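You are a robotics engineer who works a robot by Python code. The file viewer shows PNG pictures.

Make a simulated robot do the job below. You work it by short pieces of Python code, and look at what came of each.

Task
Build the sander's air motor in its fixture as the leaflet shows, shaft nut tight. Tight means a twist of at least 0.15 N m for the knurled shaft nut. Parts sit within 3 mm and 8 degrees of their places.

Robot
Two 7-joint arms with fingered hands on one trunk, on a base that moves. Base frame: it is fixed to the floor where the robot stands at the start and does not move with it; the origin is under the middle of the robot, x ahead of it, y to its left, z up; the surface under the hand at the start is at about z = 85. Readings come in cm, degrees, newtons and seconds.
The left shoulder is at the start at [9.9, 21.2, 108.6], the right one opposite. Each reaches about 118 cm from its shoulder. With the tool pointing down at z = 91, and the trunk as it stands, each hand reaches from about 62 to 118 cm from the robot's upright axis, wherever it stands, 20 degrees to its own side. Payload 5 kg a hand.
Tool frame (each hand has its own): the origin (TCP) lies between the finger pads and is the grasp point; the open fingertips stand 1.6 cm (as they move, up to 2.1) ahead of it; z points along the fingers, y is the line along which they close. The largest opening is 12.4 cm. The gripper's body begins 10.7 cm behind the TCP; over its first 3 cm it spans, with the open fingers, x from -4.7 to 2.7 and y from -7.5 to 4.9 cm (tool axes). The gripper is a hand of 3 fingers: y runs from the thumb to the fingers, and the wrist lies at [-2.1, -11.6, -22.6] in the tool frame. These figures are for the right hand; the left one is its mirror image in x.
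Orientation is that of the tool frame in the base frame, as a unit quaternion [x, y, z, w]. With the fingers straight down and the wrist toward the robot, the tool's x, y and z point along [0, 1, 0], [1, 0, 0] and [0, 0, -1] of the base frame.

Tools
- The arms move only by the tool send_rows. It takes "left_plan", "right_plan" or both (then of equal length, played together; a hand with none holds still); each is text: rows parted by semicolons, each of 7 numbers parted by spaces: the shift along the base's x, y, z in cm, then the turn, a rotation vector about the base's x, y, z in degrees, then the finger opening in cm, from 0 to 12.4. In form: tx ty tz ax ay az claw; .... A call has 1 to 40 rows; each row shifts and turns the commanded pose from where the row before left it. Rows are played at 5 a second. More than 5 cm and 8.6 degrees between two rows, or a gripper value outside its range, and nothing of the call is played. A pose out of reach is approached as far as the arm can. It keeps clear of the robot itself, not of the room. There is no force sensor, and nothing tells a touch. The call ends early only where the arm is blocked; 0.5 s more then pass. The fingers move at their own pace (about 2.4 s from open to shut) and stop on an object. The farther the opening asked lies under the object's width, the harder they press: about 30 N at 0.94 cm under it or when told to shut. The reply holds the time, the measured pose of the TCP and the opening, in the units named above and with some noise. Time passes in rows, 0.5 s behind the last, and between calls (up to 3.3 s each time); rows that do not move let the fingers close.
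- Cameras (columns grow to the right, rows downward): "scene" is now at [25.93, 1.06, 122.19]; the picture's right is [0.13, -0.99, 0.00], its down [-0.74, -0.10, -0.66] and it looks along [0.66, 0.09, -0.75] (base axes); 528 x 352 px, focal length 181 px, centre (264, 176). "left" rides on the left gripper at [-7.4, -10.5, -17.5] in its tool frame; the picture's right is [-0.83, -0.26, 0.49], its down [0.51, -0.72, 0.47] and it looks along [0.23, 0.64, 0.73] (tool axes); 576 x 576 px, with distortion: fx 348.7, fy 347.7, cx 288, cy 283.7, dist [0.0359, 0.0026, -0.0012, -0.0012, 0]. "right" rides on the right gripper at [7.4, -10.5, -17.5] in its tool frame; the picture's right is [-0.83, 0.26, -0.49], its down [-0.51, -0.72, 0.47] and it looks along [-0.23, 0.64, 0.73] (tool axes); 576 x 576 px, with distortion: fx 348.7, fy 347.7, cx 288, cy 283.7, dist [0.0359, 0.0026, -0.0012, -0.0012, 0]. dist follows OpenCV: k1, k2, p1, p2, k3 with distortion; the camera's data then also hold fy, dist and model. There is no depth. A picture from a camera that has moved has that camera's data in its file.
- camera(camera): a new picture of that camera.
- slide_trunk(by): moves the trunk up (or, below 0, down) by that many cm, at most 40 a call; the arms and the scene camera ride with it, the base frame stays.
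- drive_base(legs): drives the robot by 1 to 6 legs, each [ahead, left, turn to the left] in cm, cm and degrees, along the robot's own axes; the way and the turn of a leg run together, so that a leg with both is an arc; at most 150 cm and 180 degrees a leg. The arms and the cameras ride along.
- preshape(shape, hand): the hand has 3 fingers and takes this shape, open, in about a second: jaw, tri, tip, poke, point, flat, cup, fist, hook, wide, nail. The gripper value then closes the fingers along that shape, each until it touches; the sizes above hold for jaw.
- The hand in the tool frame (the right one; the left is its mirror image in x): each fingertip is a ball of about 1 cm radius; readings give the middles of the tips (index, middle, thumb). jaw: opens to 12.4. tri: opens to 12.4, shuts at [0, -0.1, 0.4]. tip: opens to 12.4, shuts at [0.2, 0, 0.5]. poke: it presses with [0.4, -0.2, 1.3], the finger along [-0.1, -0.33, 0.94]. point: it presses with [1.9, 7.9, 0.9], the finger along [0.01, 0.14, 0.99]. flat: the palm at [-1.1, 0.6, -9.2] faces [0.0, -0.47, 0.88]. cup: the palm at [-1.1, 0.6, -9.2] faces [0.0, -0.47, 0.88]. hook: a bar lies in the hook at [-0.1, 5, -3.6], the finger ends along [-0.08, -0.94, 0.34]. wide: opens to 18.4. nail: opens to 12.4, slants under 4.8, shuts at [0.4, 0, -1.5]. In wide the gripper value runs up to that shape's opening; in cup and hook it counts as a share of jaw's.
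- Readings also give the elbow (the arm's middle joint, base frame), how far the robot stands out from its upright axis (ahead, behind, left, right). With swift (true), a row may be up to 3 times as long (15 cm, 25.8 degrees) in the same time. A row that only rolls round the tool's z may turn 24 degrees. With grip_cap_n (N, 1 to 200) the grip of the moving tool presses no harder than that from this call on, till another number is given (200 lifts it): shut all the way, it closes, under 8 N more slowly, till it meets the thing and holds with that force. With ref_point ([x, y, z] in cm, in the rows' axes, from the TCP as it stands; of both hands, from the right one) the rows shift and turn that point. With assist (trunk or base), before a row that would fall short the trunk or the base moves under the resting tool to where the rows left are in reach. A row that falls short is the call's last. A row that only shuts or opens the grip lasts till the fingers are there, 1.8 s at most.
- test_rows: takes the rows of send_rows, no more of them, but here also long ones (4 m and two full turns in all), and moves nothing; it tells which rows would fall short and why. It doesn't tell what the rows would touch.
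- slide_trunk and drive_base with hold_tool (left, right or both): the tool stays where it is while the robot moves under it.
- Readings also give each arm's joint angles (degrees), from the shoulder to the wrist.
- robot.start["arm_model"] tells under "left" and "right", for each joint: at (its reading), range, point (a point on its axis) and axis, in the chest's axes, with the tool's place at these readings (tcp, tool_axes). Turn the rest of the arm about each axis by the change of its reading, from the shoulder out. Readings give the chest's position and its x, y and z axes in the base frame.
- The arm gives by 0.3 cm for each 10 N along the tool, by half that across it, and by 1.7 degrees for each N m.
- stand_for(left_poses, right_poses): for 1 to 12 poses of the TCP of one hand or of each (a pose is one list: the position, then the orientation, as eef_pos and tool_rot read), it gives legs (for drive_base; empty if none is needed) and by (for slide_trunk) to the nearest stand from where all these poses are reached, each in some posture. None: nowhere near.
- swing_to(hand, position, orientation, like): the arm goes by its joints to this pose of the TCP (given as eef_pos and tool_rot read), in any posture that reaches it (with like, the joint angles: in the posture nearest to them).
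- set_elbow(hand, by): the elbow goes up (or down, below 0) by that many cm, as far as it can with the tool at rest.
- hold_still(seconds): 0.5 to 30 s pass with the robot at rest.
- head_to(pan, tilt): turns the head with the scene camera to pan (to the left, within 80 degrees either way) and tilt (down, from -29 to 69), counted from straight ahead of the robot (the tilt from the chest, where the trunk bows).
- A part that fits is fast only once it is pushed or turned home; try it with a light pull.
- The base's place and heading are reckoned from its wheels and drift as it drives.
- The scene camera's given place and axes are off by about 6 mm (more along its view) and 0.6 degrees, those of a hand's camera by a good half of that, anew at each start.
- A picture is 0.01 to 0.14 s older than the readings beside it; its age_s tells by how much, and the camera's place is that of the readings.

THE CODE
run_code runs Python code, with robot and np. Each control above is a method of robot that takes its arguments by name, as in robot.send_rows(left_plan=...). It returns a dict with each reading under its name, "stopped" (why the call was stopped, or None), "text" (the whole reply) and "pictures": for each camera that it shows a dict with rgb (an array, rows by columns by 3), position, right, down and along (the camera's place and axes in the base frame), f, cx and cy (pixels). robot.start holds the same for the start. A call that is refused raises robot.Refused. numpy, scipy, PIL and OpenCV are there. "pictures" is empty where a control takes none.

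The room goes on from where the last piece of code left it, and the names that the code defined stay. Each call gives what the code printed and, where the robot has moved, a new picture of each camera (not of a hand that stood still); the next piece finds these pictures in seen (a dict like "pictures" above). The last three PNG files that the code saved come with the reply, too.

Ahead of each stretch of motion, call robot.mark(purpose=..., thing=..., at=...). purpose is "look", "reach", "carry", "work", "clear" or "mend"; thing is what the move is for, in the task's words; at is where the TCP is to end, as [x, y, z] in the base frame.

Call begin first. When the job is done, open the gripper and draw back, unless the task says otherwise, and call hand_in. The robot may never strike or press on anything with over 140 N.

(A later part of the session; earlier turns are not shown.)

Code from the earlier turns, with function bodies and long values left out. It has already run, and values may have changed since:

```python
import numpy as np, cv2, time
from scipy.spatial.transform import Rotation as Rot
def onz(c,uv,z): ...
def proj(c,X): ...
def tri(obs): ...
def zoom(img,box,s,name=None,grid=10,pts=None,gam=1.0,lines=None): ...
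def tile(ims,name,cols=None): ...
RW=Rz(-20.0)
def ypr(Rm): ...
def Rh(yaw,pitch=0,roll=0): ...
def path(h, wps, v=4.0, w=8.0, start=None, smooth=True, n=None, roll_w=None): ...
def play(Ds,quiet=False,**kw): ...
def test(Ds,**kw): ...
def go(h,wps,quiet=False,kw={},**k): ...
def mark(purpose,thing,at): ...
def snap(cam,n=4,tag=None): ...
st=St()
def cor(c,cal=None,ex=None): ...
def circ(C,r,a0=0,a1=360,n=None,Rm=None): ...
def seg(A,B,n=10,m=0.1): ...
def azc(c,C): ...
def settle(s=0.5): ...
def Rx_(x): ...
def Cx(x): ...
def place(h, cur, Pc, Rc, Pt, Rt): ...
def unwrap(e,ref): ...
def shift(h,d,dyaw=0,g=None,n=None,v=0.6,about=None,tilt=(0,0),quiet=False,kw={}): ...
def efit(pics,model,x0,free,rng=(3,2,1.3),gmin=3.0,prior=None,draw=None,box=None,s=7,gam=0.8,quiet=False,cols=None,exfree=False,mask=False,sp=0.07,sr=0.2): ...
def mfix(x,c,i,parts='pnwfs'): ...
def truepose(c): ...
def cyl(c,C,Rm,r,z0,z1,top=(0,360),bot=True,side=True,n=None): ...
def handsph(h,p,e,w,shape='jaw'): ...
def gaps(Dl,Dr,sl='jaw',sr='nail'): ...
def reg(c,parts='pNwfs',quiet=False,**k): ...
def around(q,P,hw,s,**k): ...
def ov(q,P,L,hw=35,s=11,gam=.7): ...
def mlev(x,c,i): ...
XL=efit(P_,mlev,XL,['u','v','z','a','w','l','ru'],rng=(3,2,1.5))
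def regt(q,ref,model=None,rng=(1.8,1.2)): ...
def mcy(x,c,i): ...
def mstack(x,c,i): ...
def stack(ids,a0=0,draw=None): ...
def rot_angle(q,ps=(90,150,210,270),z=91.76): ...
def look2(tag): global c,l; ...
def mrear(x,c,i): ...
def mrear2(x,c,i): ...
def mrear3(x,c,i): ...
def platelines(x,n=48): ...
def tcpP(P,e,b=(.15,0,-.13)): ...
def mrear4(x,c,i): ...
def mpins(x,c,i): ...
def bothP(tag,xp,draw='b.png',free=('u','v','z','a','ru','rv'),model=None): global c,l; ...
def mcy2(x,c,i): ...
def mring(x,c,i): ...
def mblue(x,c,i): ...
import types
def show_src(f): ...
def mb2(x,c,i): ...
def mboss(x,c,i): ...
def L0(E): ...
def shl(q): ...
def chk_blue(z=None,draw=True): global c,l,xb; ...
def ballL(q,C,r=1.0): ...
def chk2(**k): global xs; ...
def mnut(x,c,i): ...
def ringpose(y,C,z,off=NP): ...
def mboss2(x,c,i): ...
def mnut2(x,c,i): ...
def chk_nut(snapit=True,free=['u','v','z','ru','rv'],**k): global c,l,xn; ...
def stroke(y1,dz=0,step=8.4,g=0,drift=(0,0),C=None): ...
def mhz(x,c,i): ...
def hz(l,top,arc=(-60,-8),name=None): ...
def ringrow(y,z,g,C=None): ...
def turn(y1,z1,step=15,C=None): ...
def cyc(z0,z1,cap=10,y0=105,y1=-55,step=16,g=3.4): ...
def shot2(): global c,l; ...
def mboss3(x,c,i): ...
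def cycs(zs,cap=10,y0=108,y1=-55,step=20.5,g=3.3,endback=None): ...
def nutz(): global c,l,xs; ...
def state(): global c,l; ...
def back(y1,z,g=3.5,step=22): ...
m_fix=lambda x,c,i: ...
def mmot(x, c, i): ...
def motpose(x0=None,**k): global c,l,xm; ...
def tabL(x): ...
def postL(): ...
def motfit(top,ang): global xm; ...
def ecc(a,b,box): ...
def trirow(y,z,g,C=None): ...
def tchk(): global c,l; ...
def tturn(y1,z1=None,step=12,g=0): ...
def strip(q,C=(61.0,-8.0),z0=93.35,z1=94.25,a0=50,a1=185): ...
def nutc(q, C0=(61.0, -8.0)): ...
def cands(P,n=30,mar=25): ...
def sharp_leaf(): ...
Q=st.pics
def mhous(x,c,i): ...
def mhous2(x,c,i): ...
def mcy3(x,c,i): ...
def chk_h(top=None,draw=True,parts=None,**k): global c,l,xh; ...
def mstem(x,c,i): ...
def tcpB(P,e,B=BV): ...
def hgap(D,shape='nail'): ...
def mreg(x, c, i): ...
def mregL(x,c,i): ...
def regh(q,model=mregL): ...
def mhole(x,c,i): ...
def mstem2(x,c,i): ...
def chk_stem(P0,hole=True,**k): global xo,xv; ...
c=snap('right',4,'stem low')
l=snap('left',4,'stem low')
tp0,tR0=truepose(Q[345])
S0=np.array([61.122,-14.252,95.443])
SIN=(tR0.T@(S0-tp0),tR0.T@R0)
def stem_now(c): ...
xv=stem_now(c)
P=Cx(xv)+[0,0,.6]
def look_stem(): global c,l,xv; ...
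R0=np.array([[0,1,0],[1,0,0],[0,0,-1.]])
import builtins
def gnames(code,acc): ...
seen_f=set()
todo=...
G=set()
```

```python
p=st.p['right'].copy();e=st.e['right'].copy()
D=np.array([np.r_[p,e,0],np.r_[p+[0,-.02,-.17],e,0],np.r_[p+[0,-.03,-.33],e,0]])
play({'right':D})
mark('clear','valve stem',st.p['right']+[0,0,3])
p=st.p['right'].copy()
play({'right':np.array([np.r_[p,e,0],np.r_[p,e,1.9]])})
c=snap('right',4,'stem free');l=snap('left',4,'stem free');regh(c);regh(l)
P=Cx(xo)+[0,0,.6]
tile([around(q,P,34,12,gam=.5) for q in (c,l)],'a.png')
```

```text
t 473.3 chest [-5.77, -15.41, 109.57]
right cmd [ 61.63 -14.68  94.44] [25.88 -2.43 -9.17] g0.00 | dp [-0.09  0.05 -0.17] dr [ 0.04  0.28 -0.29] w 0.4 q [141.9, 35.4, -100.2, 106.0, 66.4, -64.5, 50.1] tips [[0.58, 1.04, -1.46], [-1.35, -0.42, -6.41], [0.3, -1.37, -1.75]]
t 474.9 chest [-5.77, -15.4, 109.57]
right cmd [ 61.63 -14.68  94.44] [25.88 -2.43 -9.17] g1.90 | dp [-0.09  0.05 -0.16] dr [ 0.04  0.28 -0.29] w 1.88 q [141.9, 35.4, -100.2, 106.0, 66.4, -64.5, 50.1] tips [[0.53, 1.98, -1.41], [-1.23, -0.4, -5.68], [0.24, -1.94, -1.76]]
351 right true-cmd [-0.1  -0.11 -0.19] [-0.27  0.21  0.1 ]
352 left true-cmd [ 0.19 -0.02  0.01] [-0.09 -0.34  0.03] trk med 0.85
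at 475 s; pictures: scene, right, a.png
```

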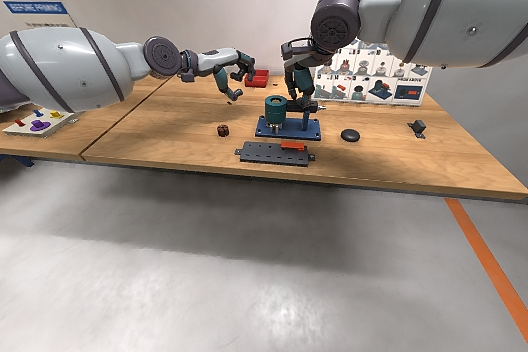

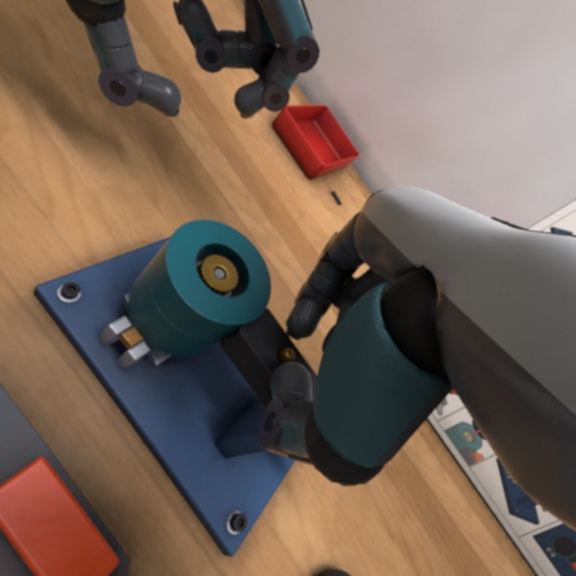

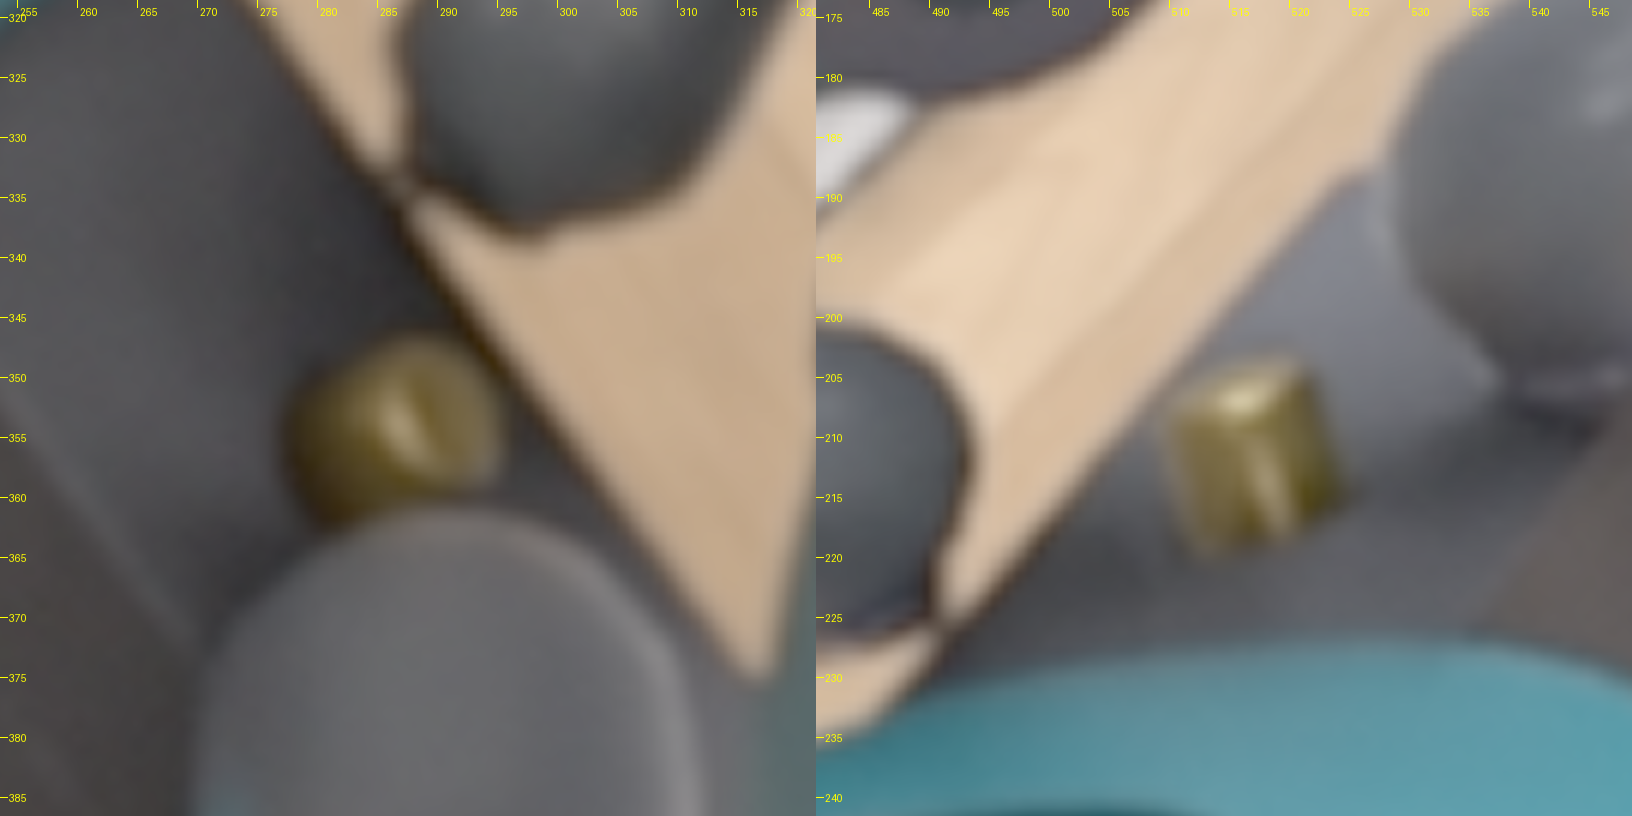

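```python
print('stem top',tri([(cor(c),(289.5,353.5)),(cor(l),(515.5,205.8))]))
eL=np.array([-4.,0,0]);BL=np.array([.43,-.05,0])
LG=np.array([49.77,-16.2,85.72])
pL=LG-Rh(*eL)@BL-np.array([-.05,-.05,-.08])
p=st.p['right'].copy();e=st.e['right'].copy()
D=path('right',[(p+[0,0,2.0],e,2.2),((57,-15.5,97),(16,-1,-6),3.0),((50.6,-16.4,95),(2,0,-1),3.6),(pL+[0,0,5],eL,3.6),(pL+[0,0,2.0],eL,3.6)],v=2.6)
print(np.round(D,1));print(hgap(D));print(test({'right':D}))
mark('reach','lever',pL)
play({'right':D})
c=snap('right',4,'lever hover');reg(c,'pNwft')
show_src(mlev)
def levL(x):
    C=Cx(x);Rm=Rx_(x);w,l_=x['w']/2,x['l']/2
    V=[C+Rm@np.array(q) for q in ((w,l_,0),(-w,l_,0),(-w,-l_,0),(w,-l_,0),(w,l_,0))]
    return [np.array(V)]
tp,tR=truepose(c);print('pinch',tp+tR@BL)
ov(c,(49.76,-14.5,87.4),levL(XL),hw=100,s=4.5).save('a.png')
```

```text
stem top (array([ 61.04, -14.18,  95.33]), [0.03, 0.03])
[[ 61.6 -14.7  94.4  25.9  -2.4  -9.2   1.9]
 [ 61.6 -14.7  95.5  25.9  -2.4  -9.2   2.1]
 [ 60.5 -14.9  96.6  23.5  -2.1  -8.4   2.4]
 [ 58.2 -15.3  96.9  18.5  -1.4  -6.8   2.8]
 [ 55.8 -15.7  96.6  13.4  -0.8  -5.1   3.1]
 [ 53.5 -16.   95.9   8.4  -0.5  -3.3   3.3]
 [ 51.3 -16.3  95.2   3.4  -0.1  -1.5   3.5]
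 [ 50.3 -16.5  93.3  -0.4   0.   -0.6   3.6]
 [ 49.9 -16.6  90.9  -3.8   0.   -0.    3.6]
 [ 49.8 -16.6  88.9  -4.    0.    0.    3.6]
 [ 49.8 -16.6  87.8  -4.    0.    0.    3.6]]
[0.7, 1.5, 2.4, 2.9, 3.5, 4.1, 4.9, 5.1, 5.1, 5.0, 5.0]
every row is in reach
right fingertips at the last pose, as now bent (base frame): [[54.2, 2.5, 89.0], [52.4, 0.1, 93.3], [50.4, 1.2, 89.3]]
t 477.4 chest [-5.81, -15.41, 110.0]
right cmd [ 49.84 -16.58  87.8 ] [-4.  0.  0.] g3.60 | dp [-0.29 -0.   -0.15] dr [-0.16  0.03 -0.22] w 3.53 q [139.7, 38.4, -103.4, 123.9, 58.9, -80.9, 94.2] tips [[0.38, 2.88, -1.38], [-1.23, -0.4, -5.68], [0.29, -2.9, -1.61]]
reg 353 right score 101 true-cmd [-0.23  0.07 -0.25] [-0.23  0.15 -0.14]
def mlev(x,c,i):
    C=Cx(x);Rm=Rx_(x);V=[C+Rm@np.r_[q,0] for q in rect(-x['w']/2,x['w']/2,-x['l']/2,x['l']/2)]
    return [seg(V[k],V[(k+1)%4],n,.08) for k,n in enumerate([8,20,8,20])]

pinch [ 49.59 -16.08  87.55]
at 477 s; pictures: scene, right, a.png
```

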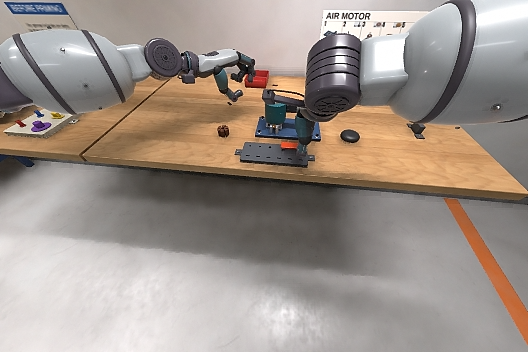

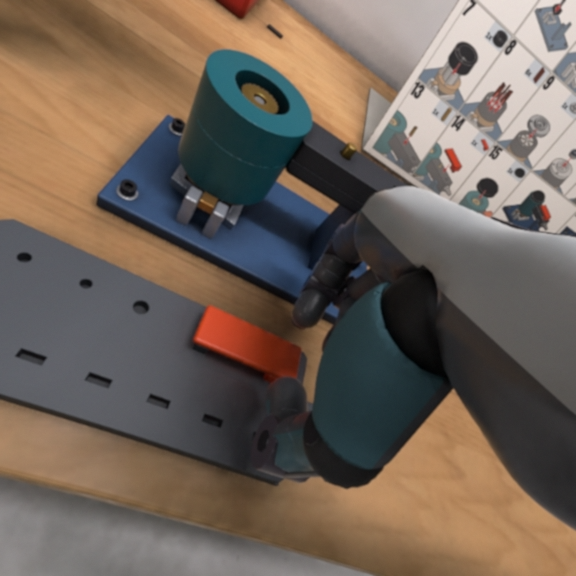

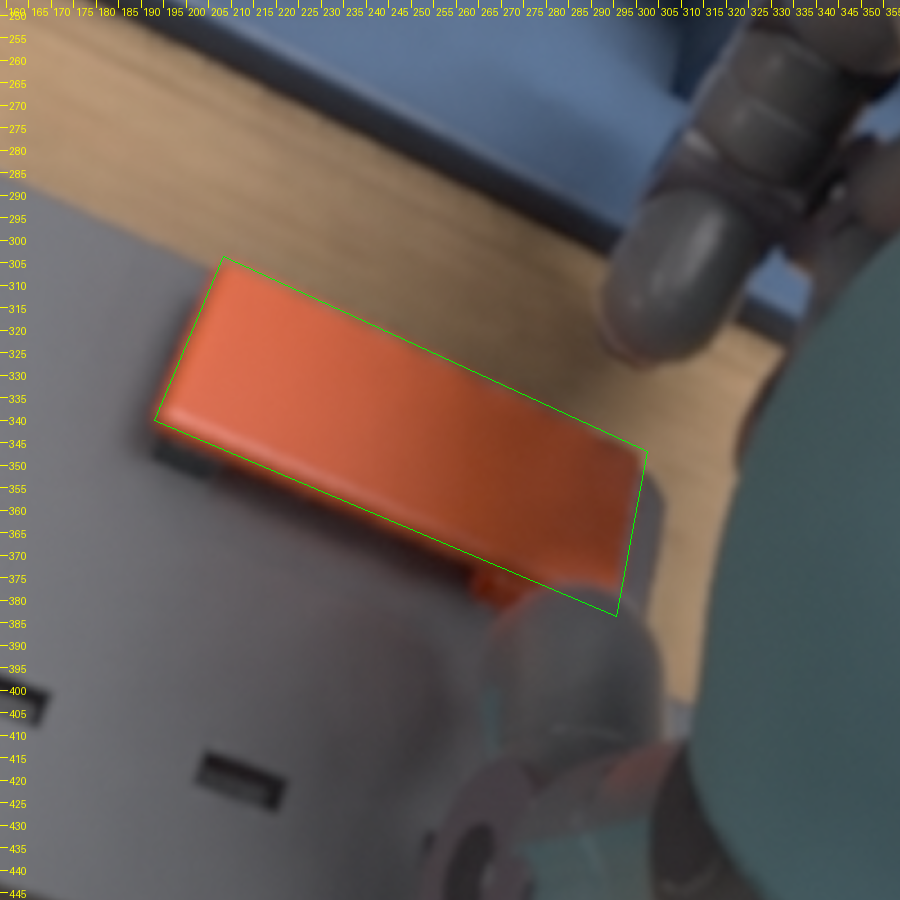

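```python
import inspect
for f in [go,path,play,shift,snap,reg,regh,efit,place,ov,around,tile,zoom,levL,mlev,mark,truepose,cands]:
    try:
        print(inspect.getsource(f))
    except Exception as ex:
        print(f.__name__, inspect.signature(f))
print(st.p,st.e,st.g)
```

```text
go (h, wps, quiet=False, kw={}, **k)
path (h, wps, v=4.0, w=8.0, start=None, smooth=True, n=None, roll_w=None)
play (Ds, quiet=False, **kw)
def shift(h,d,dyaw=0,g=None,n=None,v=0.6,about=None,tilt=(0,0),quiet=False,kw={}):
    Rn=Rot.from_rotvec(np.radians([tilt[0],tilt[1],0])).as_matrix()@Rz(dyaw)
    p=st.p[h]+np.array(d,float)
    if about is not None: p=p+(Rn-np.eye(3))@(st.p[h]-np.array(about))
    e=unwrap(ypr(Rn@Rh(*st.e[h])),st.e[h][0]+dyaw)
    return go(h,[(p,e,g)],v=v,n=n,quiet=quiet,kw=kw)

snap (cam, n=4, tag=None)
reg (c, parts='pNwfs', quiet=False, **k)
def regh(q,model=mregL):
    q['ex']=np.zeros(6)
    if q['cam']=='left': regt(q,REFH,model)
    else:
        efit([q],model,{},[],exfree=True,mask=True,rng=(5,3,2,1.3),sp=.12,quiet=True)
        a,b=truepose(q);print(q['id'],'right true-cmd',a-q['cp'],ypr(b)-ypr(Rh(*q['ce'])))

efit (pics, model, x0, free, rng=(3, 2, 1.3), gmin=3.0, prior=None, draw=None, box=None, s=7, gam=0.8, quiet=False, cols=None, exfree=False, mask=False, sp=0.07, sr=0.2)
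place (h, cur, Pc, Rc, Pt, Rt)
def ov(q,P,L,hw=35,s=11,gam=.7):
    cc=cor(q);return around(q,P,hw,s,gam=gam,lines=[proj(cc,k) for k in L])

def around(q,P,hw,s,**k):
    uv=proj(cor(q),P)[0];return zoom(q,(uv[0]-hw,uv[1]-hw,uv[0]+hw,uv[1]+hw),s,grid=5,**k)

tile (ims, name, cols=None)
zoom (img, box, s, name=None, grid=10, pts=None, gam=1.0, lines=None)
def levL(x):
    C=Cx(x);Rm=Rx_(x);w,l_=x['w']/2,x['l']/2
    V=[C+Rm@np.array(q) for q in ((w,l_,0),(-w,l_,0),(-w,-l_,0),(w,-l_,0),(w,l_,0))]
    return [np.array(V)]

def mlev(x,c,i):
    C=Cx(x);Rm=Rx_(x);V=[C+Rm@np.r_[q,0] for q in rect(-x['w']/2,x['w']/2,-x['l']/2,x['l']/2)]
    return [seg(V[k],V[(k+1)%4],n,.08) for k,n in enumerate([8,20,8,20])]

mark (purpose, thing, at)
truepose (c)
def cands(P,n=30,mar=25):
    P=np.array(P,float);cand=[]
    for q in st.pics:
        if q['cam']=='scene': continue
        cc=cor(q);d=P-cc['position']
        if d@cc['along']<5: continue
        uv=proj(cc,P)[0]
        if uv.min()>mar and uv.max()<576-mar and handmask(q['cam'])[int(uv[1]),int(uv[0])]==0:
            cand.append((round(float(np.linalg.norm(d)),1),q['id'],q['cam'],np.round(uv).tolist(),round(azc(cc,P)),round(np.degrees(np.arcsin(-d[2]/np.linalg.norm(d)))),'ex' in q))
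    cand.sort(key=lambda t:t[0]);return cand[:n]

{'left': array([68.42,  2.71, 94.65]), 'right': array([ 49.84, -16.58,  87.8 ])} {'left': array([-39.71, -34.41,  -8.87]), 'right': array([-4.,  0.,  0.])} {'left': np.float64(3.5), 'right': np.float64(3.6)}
at 477 s; pictures: none, as the robot has not moved
```

```python
print(XL, LG, BL, eL)
print(cands(LG.tolist()+[87] if len(LG)==2 else LG))
c=[q for q in st.pics if q['id']==353][0]
from PIL import Image
Image.fromarray(c['rgb']).resize((1152,1152),Image.LANCZOS).save('c353.png')
print([ (q['id'],q['cam'],q.get('tag')) for q in st.pics if q.get('tag')])
```

```text
{'u': np.float64(49.763751724985454), 'v': np.float64(-13.986656185648165), 'z': np.float64(87.4893991069607), 'a': np.float64(0.23967548830971486), 'w': np.float64(2.4863333830247782), 'l': np.float64(6.564334089213516), 'ru': np.float64(-0.14784983519408065), 'rv': 0} [ 49.77 -16.2   85.72] [ 0.43 -0.05  0.  ] [-4.  0.  0.]
[(18.5, 252, 'right', [123.0, 300.0], -165, 63, False), (18.7, 251, 'right', [124.0, 300.0], -165, 63, True), (20.4, 249, 'right', [121.0, 313.0], -165, 65, True), (21.1, 253, 'right', [114.0, 325.0], -165, 66, True), (21.9, 162, 'left', [457.0, 225.0], -174, 50, True), (21.9, 164, 'left', [457.0, 225.0], -174, 50, True), (21.9, 178, 'left', [527.0, 193.0], 170, 52, True), (22.1, 166, 'left', [460.0, 232.0], -178, 54, True), (22.2, 167, 'left', [460.0, 230.0], -178, 54, True), (22.3, 165, 'left', [456.0, 226.0], -178, 53, True), (22.5, 63, 'right', [35.0, 412.0], -59, 73, True), (22.9, 61, 'right', [39.0, 410.0], -58, 73, True), (23.1, 168, 'left', [468.0, 243.0], -178, 56, True), (23.2, 66, 'right', [39.0, 412.0], -57, 73, True), (23.2, 86, 'right', [138.0, 518.0], 154, 65, True), (23.3, 88, 'right', [135.0, 500.0], 159, 66, True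), (24.3, 343, 'right', [350.0, 484.0], 140, 41, False), (24.4, 57, 'right', [48.0, 402.0], -48, 77, True), (24.4, 59, 'right', [48.0, 402.0], -48, 77, True), (24.4, 342, 'right', [349.0, 487.0], 139, 42, True), (25.1, 50, 'left', [520.0, 302.0], 81, 70, True), (25.4, 174, 'left', [529.0, 314.0], 118, 62, True), (25.5, 176, 'left', [530.0, 314.0], 118, 62, True), (25.8, 48, 'left', [515.0, 308.0], 82, 71, True), (26.1, 172, 'left', [529.0, 320.0], 119, 63, True), (26.5, 170, 'left', [532.0, 316.0], 117, 66, True), (27.5, 17, 'right', [36.0, 322.0], -24, 62, True), (28.0, 73, 'right', [377.0, 520.0], 82, 47, True), (28.1, 270, 'right', [57.0, 290.0], -18, 62, True), (28.2, 46, 'left', [510.0, 313.0], 80, 72, True)]
Traceback (most recent call last):
  File "code320", line 5, in <module>
    Image.fromarray(c['rgb']).resize((1152,1152),Image.LANCZOS).save('c353.png')
    ~~~~~~~~~~~~~~~^^^^^^^^^^
TypeError: Cannot handle this data type: (1, 1, 3), <f4
at 477 s; pictures: none, as the robot has not moved
```

```python
Image.fromarray(np.clip(c['rgb'],0,255).astype(np.uint8)).resize((1152,1152),Image.LANCZOS).save('c353.png')
print([ (q['id'],q['cam'],q.get('tag')) for q in st.pics if q.get('tag')])
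import os,glob
print(sorted(glob.glob('*.png'),key=os.path.getmtime)[:60])
```

```text
left', 'pinA v1'), (57, 'right', 'pinA v2'), (58, 'left', 'pinA v2'), (61, 'right', 'pinA v3'), (62, 'left', 'pinA v3'), (63, 'right', 'pinA in'), (64, 'left', 'pinA in'), (66, 'right', 'pinA back'), (67, 'left', 'pinA back'), (69, 'right', 'pinA v4'), (70, 'left', 'pinA v4'), (71, 'right', 'pinA in'), (72, 'left', 'pinA in'), (73, 'right', 'pinA in2'), (74, 'left', 'pinA in2'), (75, 'right', 'pinA free'), (76, 'left', 'pinA free'), (77, 'right', 'pin2 hover'), (78, 'right', 'pin2 grip'), (79, 'right', 'pin2 lifted'), (80, 'right', 'pinB v1'), (81, 'left', 'pinB v1'), (82, 'right', 'pinB in'), (83, 'left', 'pinB in'), (84, 'right', 'pinB free'), (85, 'left', 'pinB free'), (86, 'right', 'nudge'), (87, 'left', 'nudge'), (88, 'right', 'nudge2'), (89, 'left', 'nudge2'), (90, 'right', 'obs rotor'), (91, 'left', 'rotor hover'), (92, 'left', 'rotor lifted'), (93, 'right', 'rotor over'), (94, 'left', 'rotor over'), (95, 'right', 'rotor hex'), (96, 'left', 'rotor hex'), (97, 'right', 'rotor on'), (98, 'left', 'rotor on'), (99, 'right', 'rotor free'), (100, 'left', 'rotor free'), (101, 'right', 'cyl hover'), (102, 'left', 'obs cyl'), (103, 'right', 'cyl lifted'), (104, 'right', 'cyl over'), (105, 'left', 'cyl over'), (106, 'right', 'cyl pins'), (107, 'left', 'cyl pins'), (108, 'right', 'cyl pins2'), (109, 'left', 'cyl pins2'), (110, 'right', 'cyl pins3'), (111, 'left', 'cyl pins3'), (112, 'right', 'cyl down'), (113, 'left', 'cyl down'), (114, 'left', 'motor open'), (115, 'right', 'vane hover'), (116, 'right', 'vane2 at'), (117, 'right', 'vane2 grip'), (118, 'left', 'vane2 hover'), (119, 'right', 'vane2 hover'), (120, 'left', 'vane2 mouth'), (121, 'right', 'vane2 mouth'), (122, 'left', 'vane2 in'),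 (123, 'right', 'vane2 in'), (124, 'left', 'vane2 released'), (125, 'right', 'vane2 released'), (126, 'right', 'vane3 at'), (127, 'left', '1 vane in'), (128, 'right', 'vane3 at b'), (129, 'right', 'vane3 grip'), (130, 'left', 'vane3 hover'), (131, 'right', 'vane3 hover'), (132, 'left', 'vane3 mouth'), (133, 'right', 'vane3 mouth'), (134, 'left', 'vane3 in'), (135, 'right', 'vane3 in'), (136, 'left', 'vane3 in2'), (137, 'right', 'vane3 in2'), (138, 'left', 'vane3 released'), (139, 'right', 'vane3 released'), (140, 'right', 'vane4 at'), (141, 'left', '2 vanes in'), (142, 'right', 'vane4 grip'), (144, 'right', 'vane4 lifted'), (145, 'left', 'vane4 hover'), (146, 'right', 'vane4 hover'), (147, 'left', 'vane4 mouth'), (148, 'right', 'vane4 mouth'), (149, 'left', 'vane4 in'), (150, 'right', 'vane4 in'), (151, 'left', 'vane4 released'), (152, 'right', 'vane4 released'), (153, 'right', 'vane5 at'), (154, 'left', '3 vanes in'), (155, 'right', 'vane5 grip'), (156, 'left', 'vane5 hover'), (157, 'right', 'vane5 hover'), (158, 'left', 'vane5 in'), (159, 'right', 'vane5 in'), (160, 'left', 'vane5 released'), (161, 'right', 'vane5 released'), (162, 'left', 'vane1 at'), (163, 'right', '4 vanes in'), (164, 'left', 'vane1 at2'), (165, 'left', 'vane1 grip'), (166, 'left', 'vane1 at3'), (167, 'left', 'vane1 grip2'), (168, 'left', 'vane1 lifted'), (170, 'left', 'vane1 hover'), (171, 'right', 'vane1 hover'), (172, 'left', 'vane1 mouth'), (173, 'right', 'vane1 mouth'), (174, 'left', 'vane1 in'), (175, 'right', 'vane1 in'), (176, 'left', 'vane1 released'), (177, 'right', 'vane1 released'), (178, 'left', 'vane0 at'), (179, 'right', '5 vanes in'), (180, 'left', 'vane0 hover'), (181, 'right', 'vane0 hover'), (182, 'left', 'vane0 in'), (183, 'right', 'vane0 in'), (184, 'left', 'vane0 released'), (185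, 'right', 'vane0 released'), (186, 'left', 'after stroke'), (187, 'right', 'after stroke'), (188, 'left', 'after stroke2'), (189, 'right', 'after stroke2'), (190, 'left', 'after stroke3'), (191, 'right', 'after stroke3'), (192, 'left', 'stroke4'), (193, 'right', 'stroke4'), (194, 'left', 'rear hover'), (195, 'right', '6 vanes'), (196, 'left', 'rear at'), (197, 'right', 'rear at'), (198, 'left', 'rear grip'), (199, 'right', 'rear grip'), (200, 'left', 'rear grip b'), (201, 'right', 'rear grip b'), (202, 'left', 'rear at2'), (203, 'right', 'rear at2'), (204, 'left', 'rear grip2'), (205, 'right', 'rear grip2'), (206, 'left', 'rear lifted'), (207, 'right', 'rear lifted'), (208, 'left', 'rear over'), (209, 'right', 'rear over'), (210, 'left', 'rear centred'), (211, 'right', 'rear centred'), (212, 'left', 'rear low'), (213, 'right', 'rear low'), (214, 'left', 'rear down'), (215, 'right', 'rear down'), (216, 'left', 'plate on'), (217, 'right', 'brg hover'), (218, 'right', 'brg at'), (219, 'left', 'brg at'), (220, 'right', 'blue shut'), (221, 'right', 'blue lifted'), (222, 'left', 'blue lifted'), (223, 'right', 'blue hover'), (224, 'left', 'blue hover'), (225, 'right', 'blue low'), (226, 'left', 'blue low'), (227, 'right', 'blue'), (228, 'left', 'blue'), (229, 'right', 'blue'), (230, 'left', 'blue'), (231, 'right', 'blue'), (232, 'left', 'blue'), (233, 'right', 'blue'), (234, 'left', 'blue'), (235, 'right', 'blue'), (236, 'left', 'blue'), (237, 'right', 'blue'), (238, 'left', 'blue'), (239, 'right', 'blue'), (240, 'left', 'blue'), (241, 'right', 'blue'), (242, 'left', 'blue'), (243, 'right', 'blue'), (244, 'left', 'blue'), (245, 'right', 'blue'), (246, 'left', 'blue'), (247, 'right', 'blue'), (248, 'left', 'blue'), (249, 'right', 'nut hover'), (250, 'left', 'nut hover'), (251,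 'right', 'nut low'), (252, 'right', 'nut shut'), (253, 'right', 'nut lifted'), (254, 'right', 'nut hover2'), (255, 'left', 'nut hover2'), (256, 'right', 'nut hover2'), (257, 'left', 'nut hover2'), (258, 'right', 'nut'), (259, 'left', 'nut'), (260, 'right', 'nut'), (261, 'left', 'nut'), (262, 'right', 'nut'), (263, 'left', 'nut'), (264, 'right', 'nut'), (265, 'left', 'nut'), (266, 'right', 'nut'), (267, 'left', 'nut'), (268, 'right', 'nut'), (269, 'left', 'nut'), (270, 'right', 'nut'), (271, 'left', 'nut'), (272, 'right', 'nut'), (273, 'left', 'nut'), (274, 'right', 'nut'), (275, 'left', 'nut'), (276, 'right', 'nut'), (277, 'left', 'nut'), (278, 'right', 'nut'), (279, 'left', 'nut'), (280, 'right', 'nut'), (281, 'left', 'nut'), (282, 'right', 'nut'), (283, 'left', 'nut'), (284, 'right', 'nut'), (285, 'left', 'nut'), (286, 'right', 'nut'), (287, 'left', 'nut'), (288, 'right', 'tilt'), (289, 'left', 'tilt'), (290, 'scene', 'tilt'), (291, 'right', 'tilt'), (292, 'left', 'tilt'), (293, 'right', 'tilt'), (294, 'left', 'tilt'), (295, 'right', 'tilt'), (296, 'left', 'tilt'), (297, 'left', 'upright'), (298, 'right', 'tri nut'), (299, 'left', 'tri nut'), (300, 'right', 'tri nut'), (301, 'left', 'tri nut'), (302, 'right', 'tri nut'), (303, 'left', 'tri nut'), (304, 'right', 'tri nut'), (305, 'left', 'tri nut'), (306, 'left', 'knurl'), (307, 'right', 'knurl'), (308, 'left', 'knurl'), (309, 'right', 'knurl'), (310, 'left', 'knurl'), (311, 'right', 'knurl'), (312, 'left', 'knurl'), (313, 'right', 'knurl'), (314, 'left', 'knurl'), (315, 'right', 'knurl'), (316, 'left', 'knurl'), (317, 'right', 'knurl'), (318, 'right', 'nut done'), (319, 'left', 'nut done'), (320, 'scene', 'housing'), (321, 'right', 'housing hover'), (322, 'right', 'housing low'), (323, 'right', 'housing gripped'), (324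, 'right', 'housing lifted'), (325, 'right', 'housing over'), (326, 'left', 'housing over'), (327, 'right', 'housing'), (328, 'left', 'housing'), (329, 'right', 'housing'), (330, 'left', 'housing'), (331, 'right', 'housing'), (332, 'left', 'housing'), (333, 'right', 'housing'), (334, 'left', 'housing'), (335, 'right', 'housing'), (336, 'left', 'housing'), (337, 'right', 'housing'), (338, 'left', 'housing'), (339, 'right', 'housing free'), (340, 'left', 'housing free'), (341, 'right', 'stem hover'), (342, 'right', 'stem low'), (343, 'right', 'stem shut'), (344, 'right', 'stem lifted'), (345, 'right', 'stem over'), (346, 'left', 'stem over'), (347, 'right', 'stem low'), (348, 'left', 'stem low'), (349, 'right', 'stem'), (350, 'left', 'stem'), (351, 'right', 'stem free'), (352, 'left', 'stem free'), (353, 'right', 'lever hover')]
['c.png', 'b.png', 'a.png', 'c353.png']
at 477 s; pictures: c353.png
```

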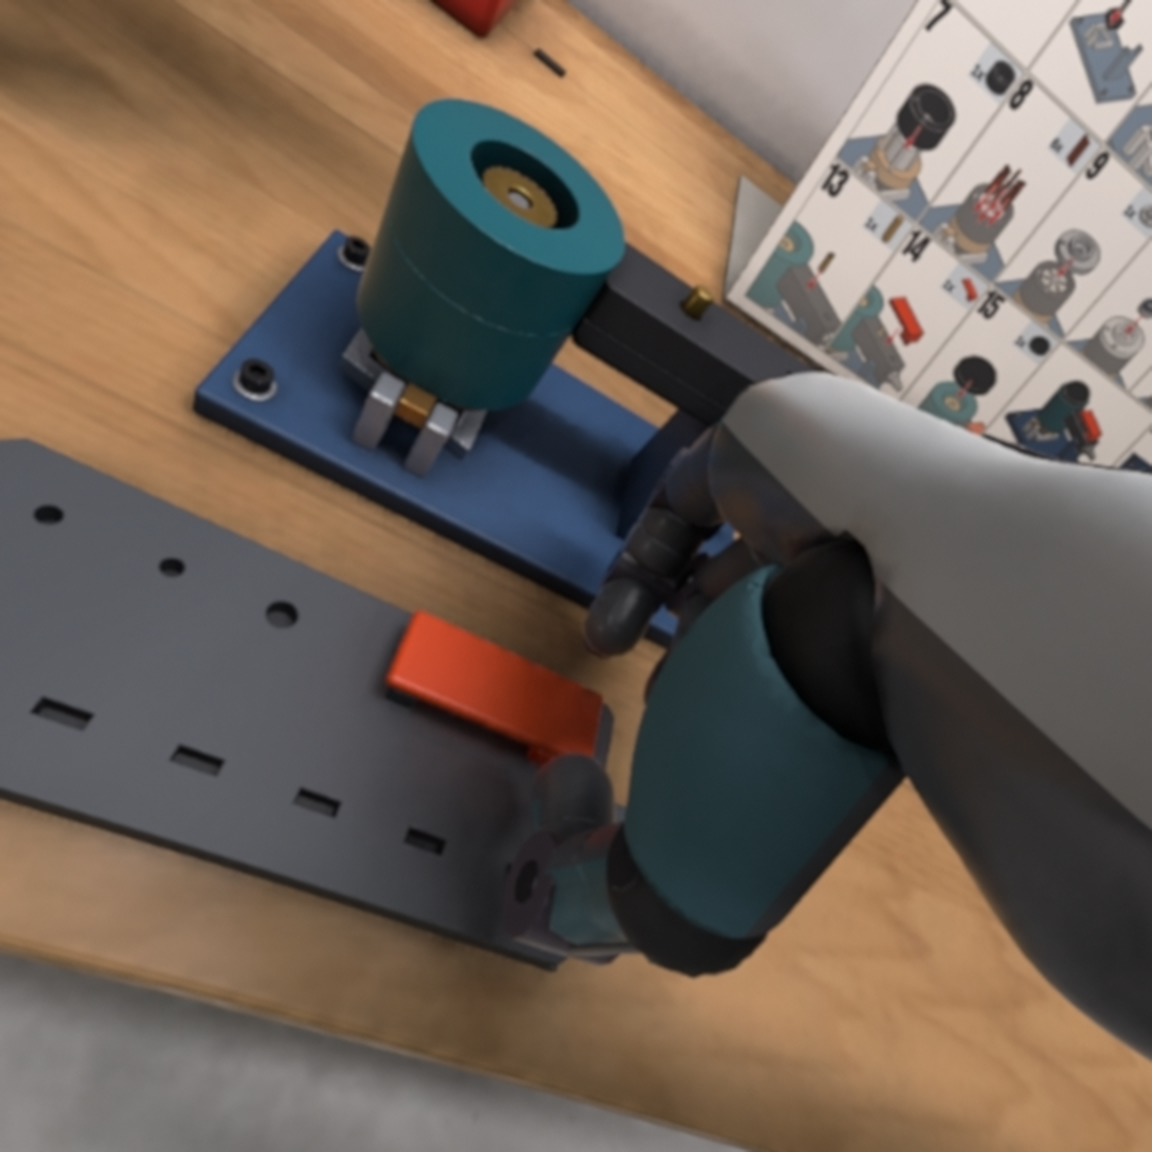

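```python
ims=[zoom(c,(370,70,576,250),6,grid=0) if True else None]
ims[0].save('a.png') if hasattr(ims[0],'save') else Image.fromarray(ims[0]).save('a.png')
im=around(c,[49.76,-15,86.8],75,8)
im.save('b.png') if hasattr(im,'save') else Image.fromarray(im).save('b.png')
```

```text
at 477 s; pictures: a.png, b.png
```

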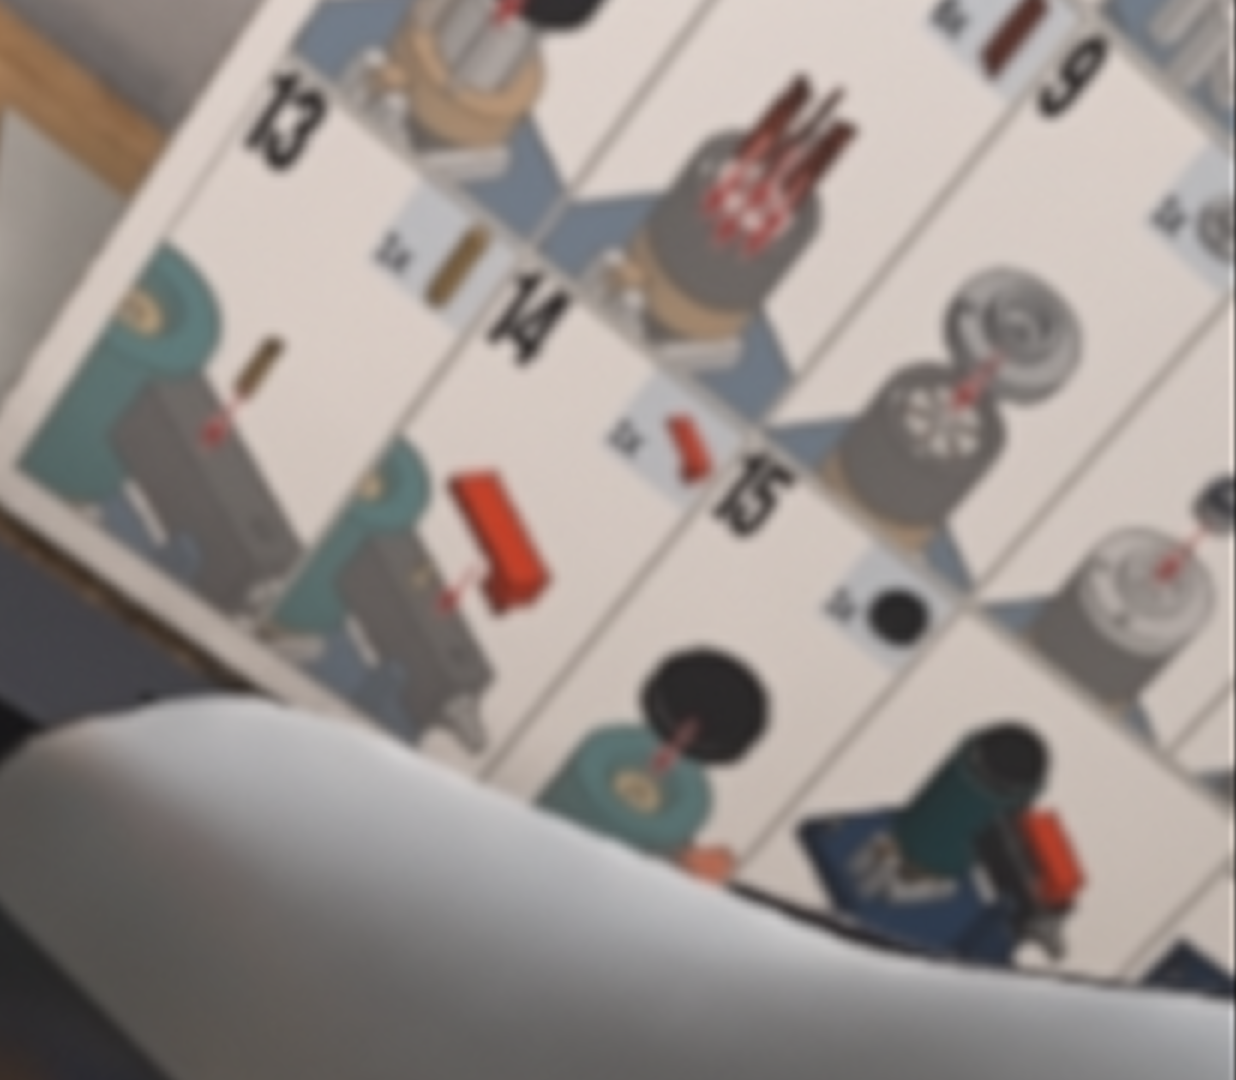

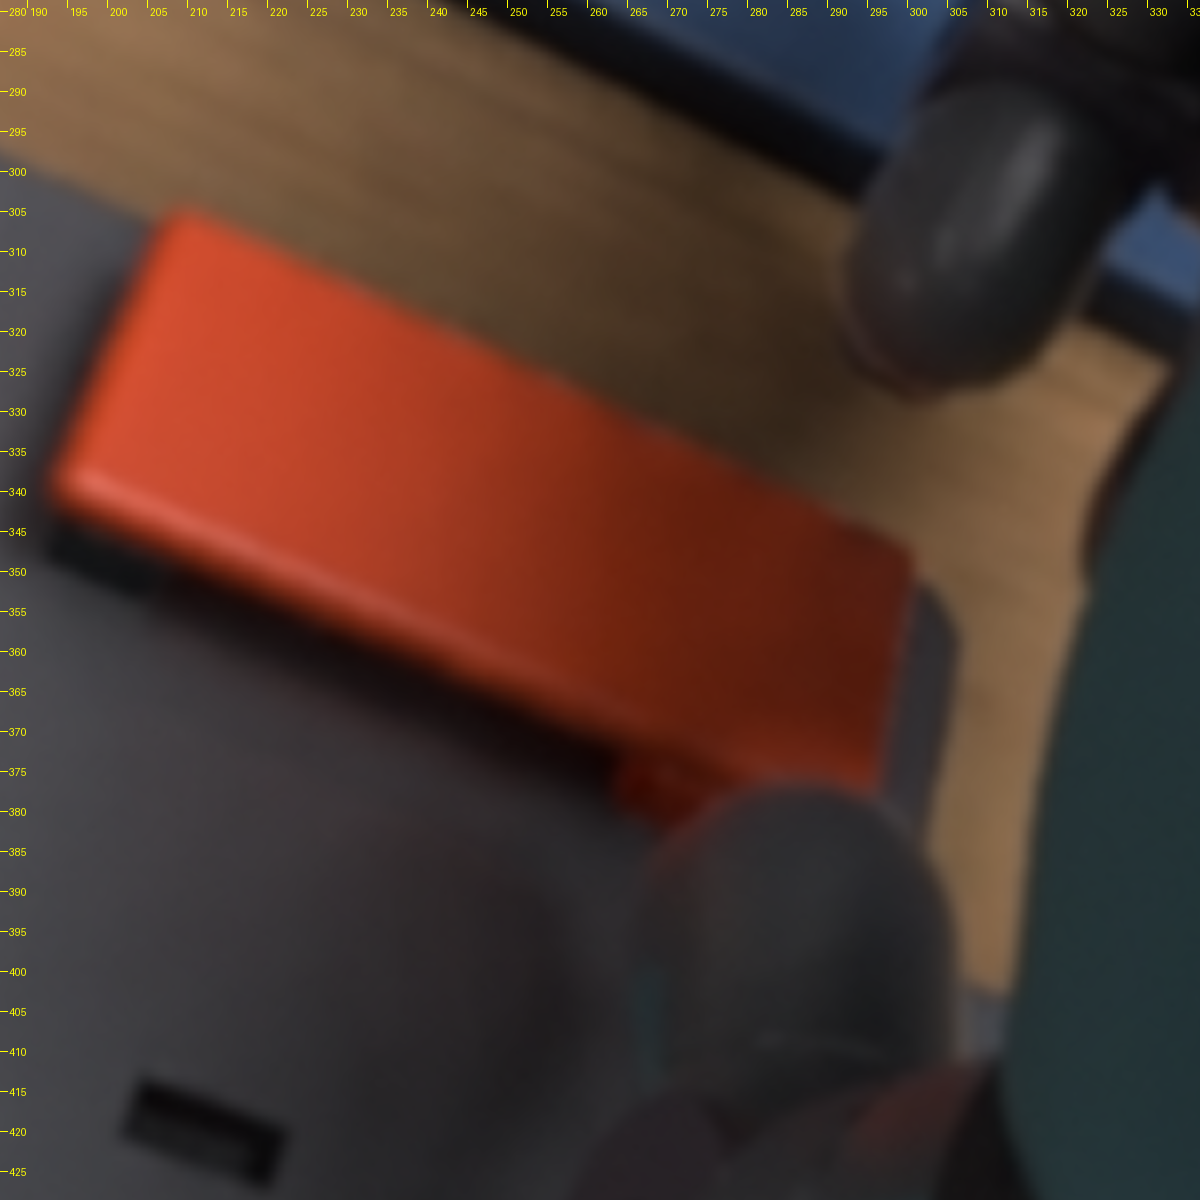

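```python
mark('reach','lever',[49.99,-16.68,86.0])
shift('right',(0.15,-0.1,-1.8),n=4)
c=snap('right',4,'lever at')
reg(c,'pNwft')
tp,tR=truepose(c);print('pinch',tp+tR@BL)
im=ov(c,[49.76,-15.5,86.8],levL(XL),hw=70,s=8);im.save('a.png')
```

```text
t 478.6 chest [-5.82, -15.43, 110.0]
right cmd [ 49.99 -16.68  86.  ] [-4.  0.  0.] g3.60 | dp [-0.19 -0.09 -0.23] dr [-0.12  0.19 -0.22] w 3.53 q [138.1, 38.5, -104.0, 123.6, 56.9, -80.2, 94.4] tips [[0.38, 2.88, -1.38], [-1.23, -0.4, -5.68], [0.29, -2.9, -1.61]]
reg 354 right score 94 true-cmd [-0.12 -0.07 -0.25] [-0.19  0.2  -0.12]
pinch [ 49.85 -16.32  85.75]
at 479 s; pictures: scene, right, a.png
```

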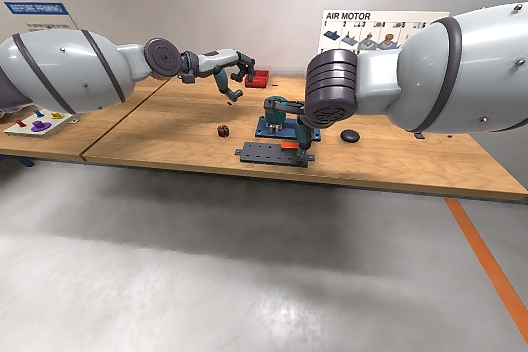

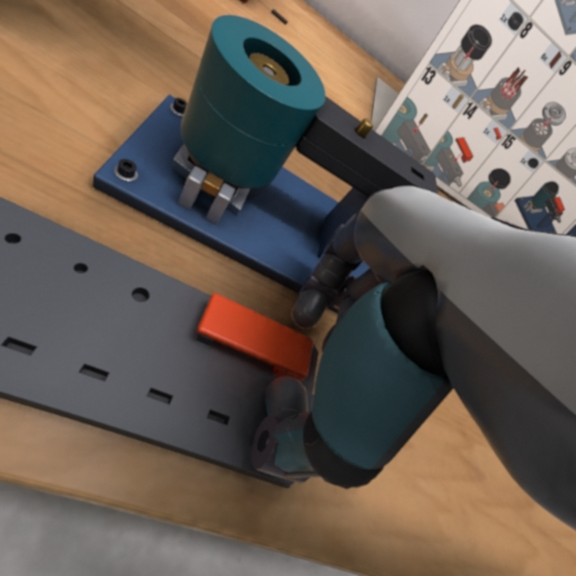

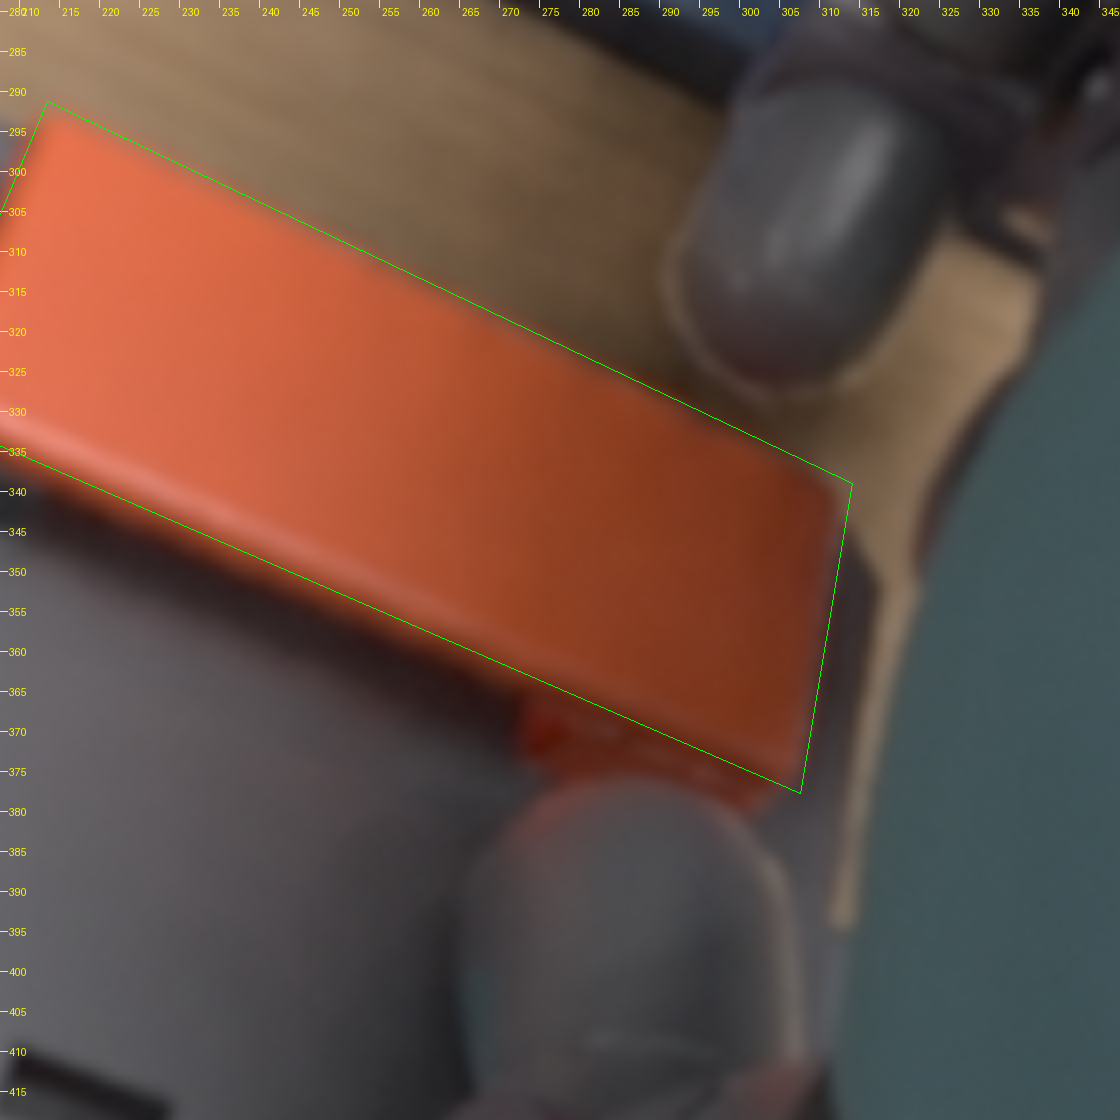

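```python
mark('reach','lever',st.p['right'])
D=np.array([np.r_[st.p['right'],st.e['right'],g] for g in (3.6,2.6,1.6,0,0,0)])
r=play({'right':D},grip_cap_n=7)
c=snap('right',4,'lever shut')
reg(c,'pNwft')
tp,tR=truepose(c);print('pinch',tp+tR@BL)
im=ov(c,[49.76,-15.0,86.8],levL(XL),hw=75,s=7);im.save('a.png')
```

```text
t 481.2 chest [-5.84, -15.42, 110.0]
right cmd [ 49.99 -16.68  86.  ] [-4.  0.  0.] g0.00 | dp [-0.12 -0.11 -0.11] dr [-0.16  0.03 -0.22] w 1.95 q [138.1, 38.5, -104.0, 123.7, 56.9, -80.3, 94.4] tips [[0.52, 1.83, -1.33], [-1.33, -0.45, -6.93], [0.34, -2.25, -1.79]]
reg 355 right score 93 true-cmd [-0.11 -0.06 -0.17] [-0.2   0.14 -0.08]
pinch [ 49.86 -16.31  85.83]
at 481 s; pictures: scene, right, a.png
```

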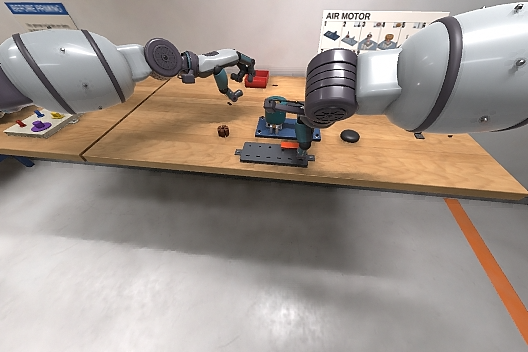

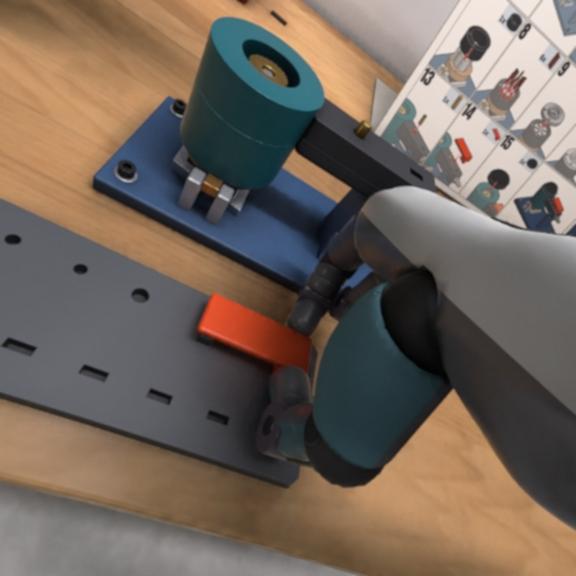

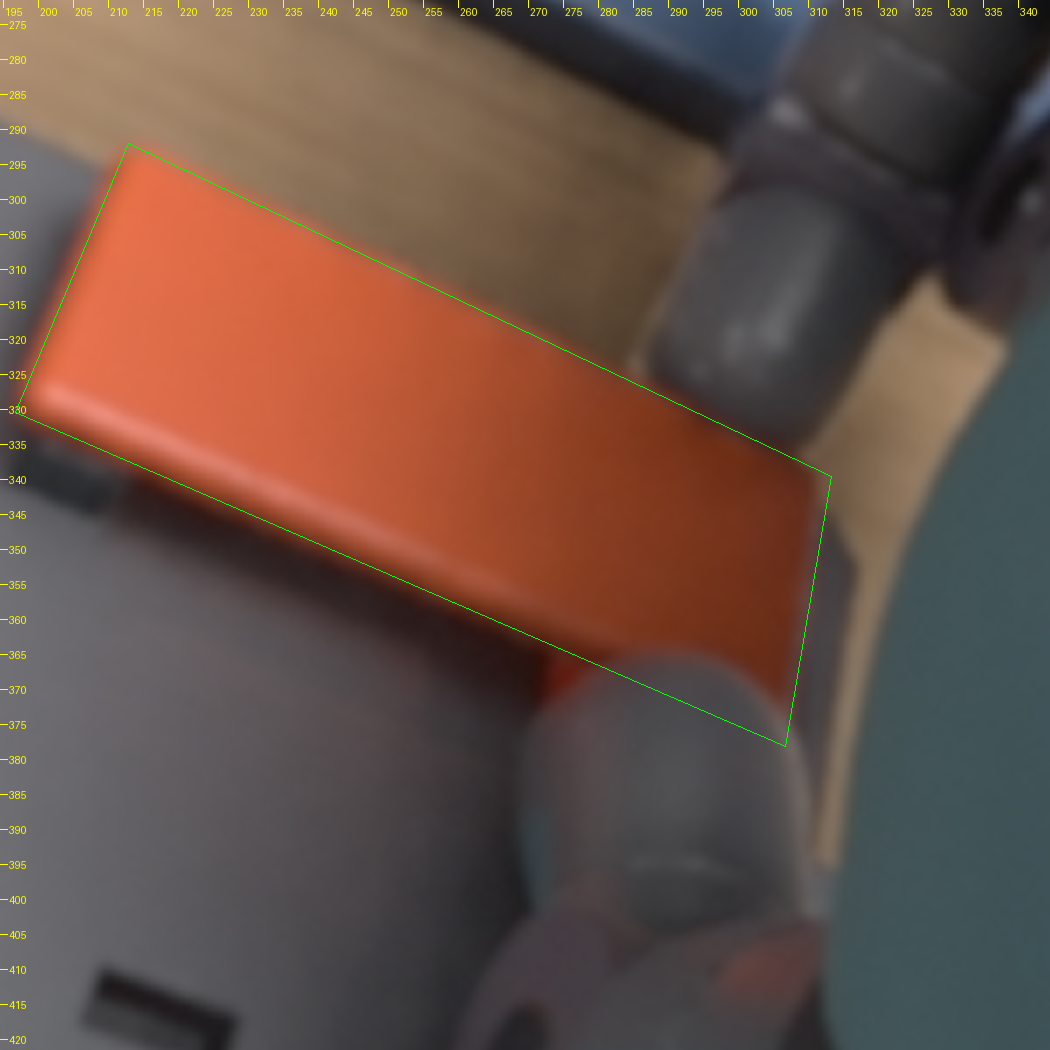

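```python
cS=c
mark('carry','lever',st.p['right']+np.array([0,0,4.0]))
go('right',[(st.p['right']+np.array([0,0,4.0]),st.e['right'],None)],n=6)
c=snap('right',4,'lever lifted')
reg(c,'pNwft')
tp,tR=truepose(c);tp0,tR0=truepose(cS)
XLl=dict(XL);d=tp-tp0;XLl['u']+=d[0];XLl['v']+=d[1];XLl['z']+=d[2]
im=ov(c,[49.76,-15.0,88.8],levL(XLl),hw=85,s=6);im.save('a.png')
```

```text
t 482.8 chest [-5.88, -15.41, 110.09]
right cmd [ 49.99 -16.68  90.  ] [-4.  0.  0.] g0.00 | dp [-0.09  0.05 -0.15] dr [-0.16  0.03 -0.22] w 1.94 q [140.4, 38.6, -101.6, 123.3, 60.8, -81.7, 92.5] tips [[0.52, 1.83, -1.33], [-1.34, -0.42, -7.11], [0.34, -2.25, -1.79]]
reg 356 right score 103 true-cmd [-0.05  0.08 -0.17] [-0.2   0.13 -0.13]
at 483 s; pictures: scene, right, a.png
```

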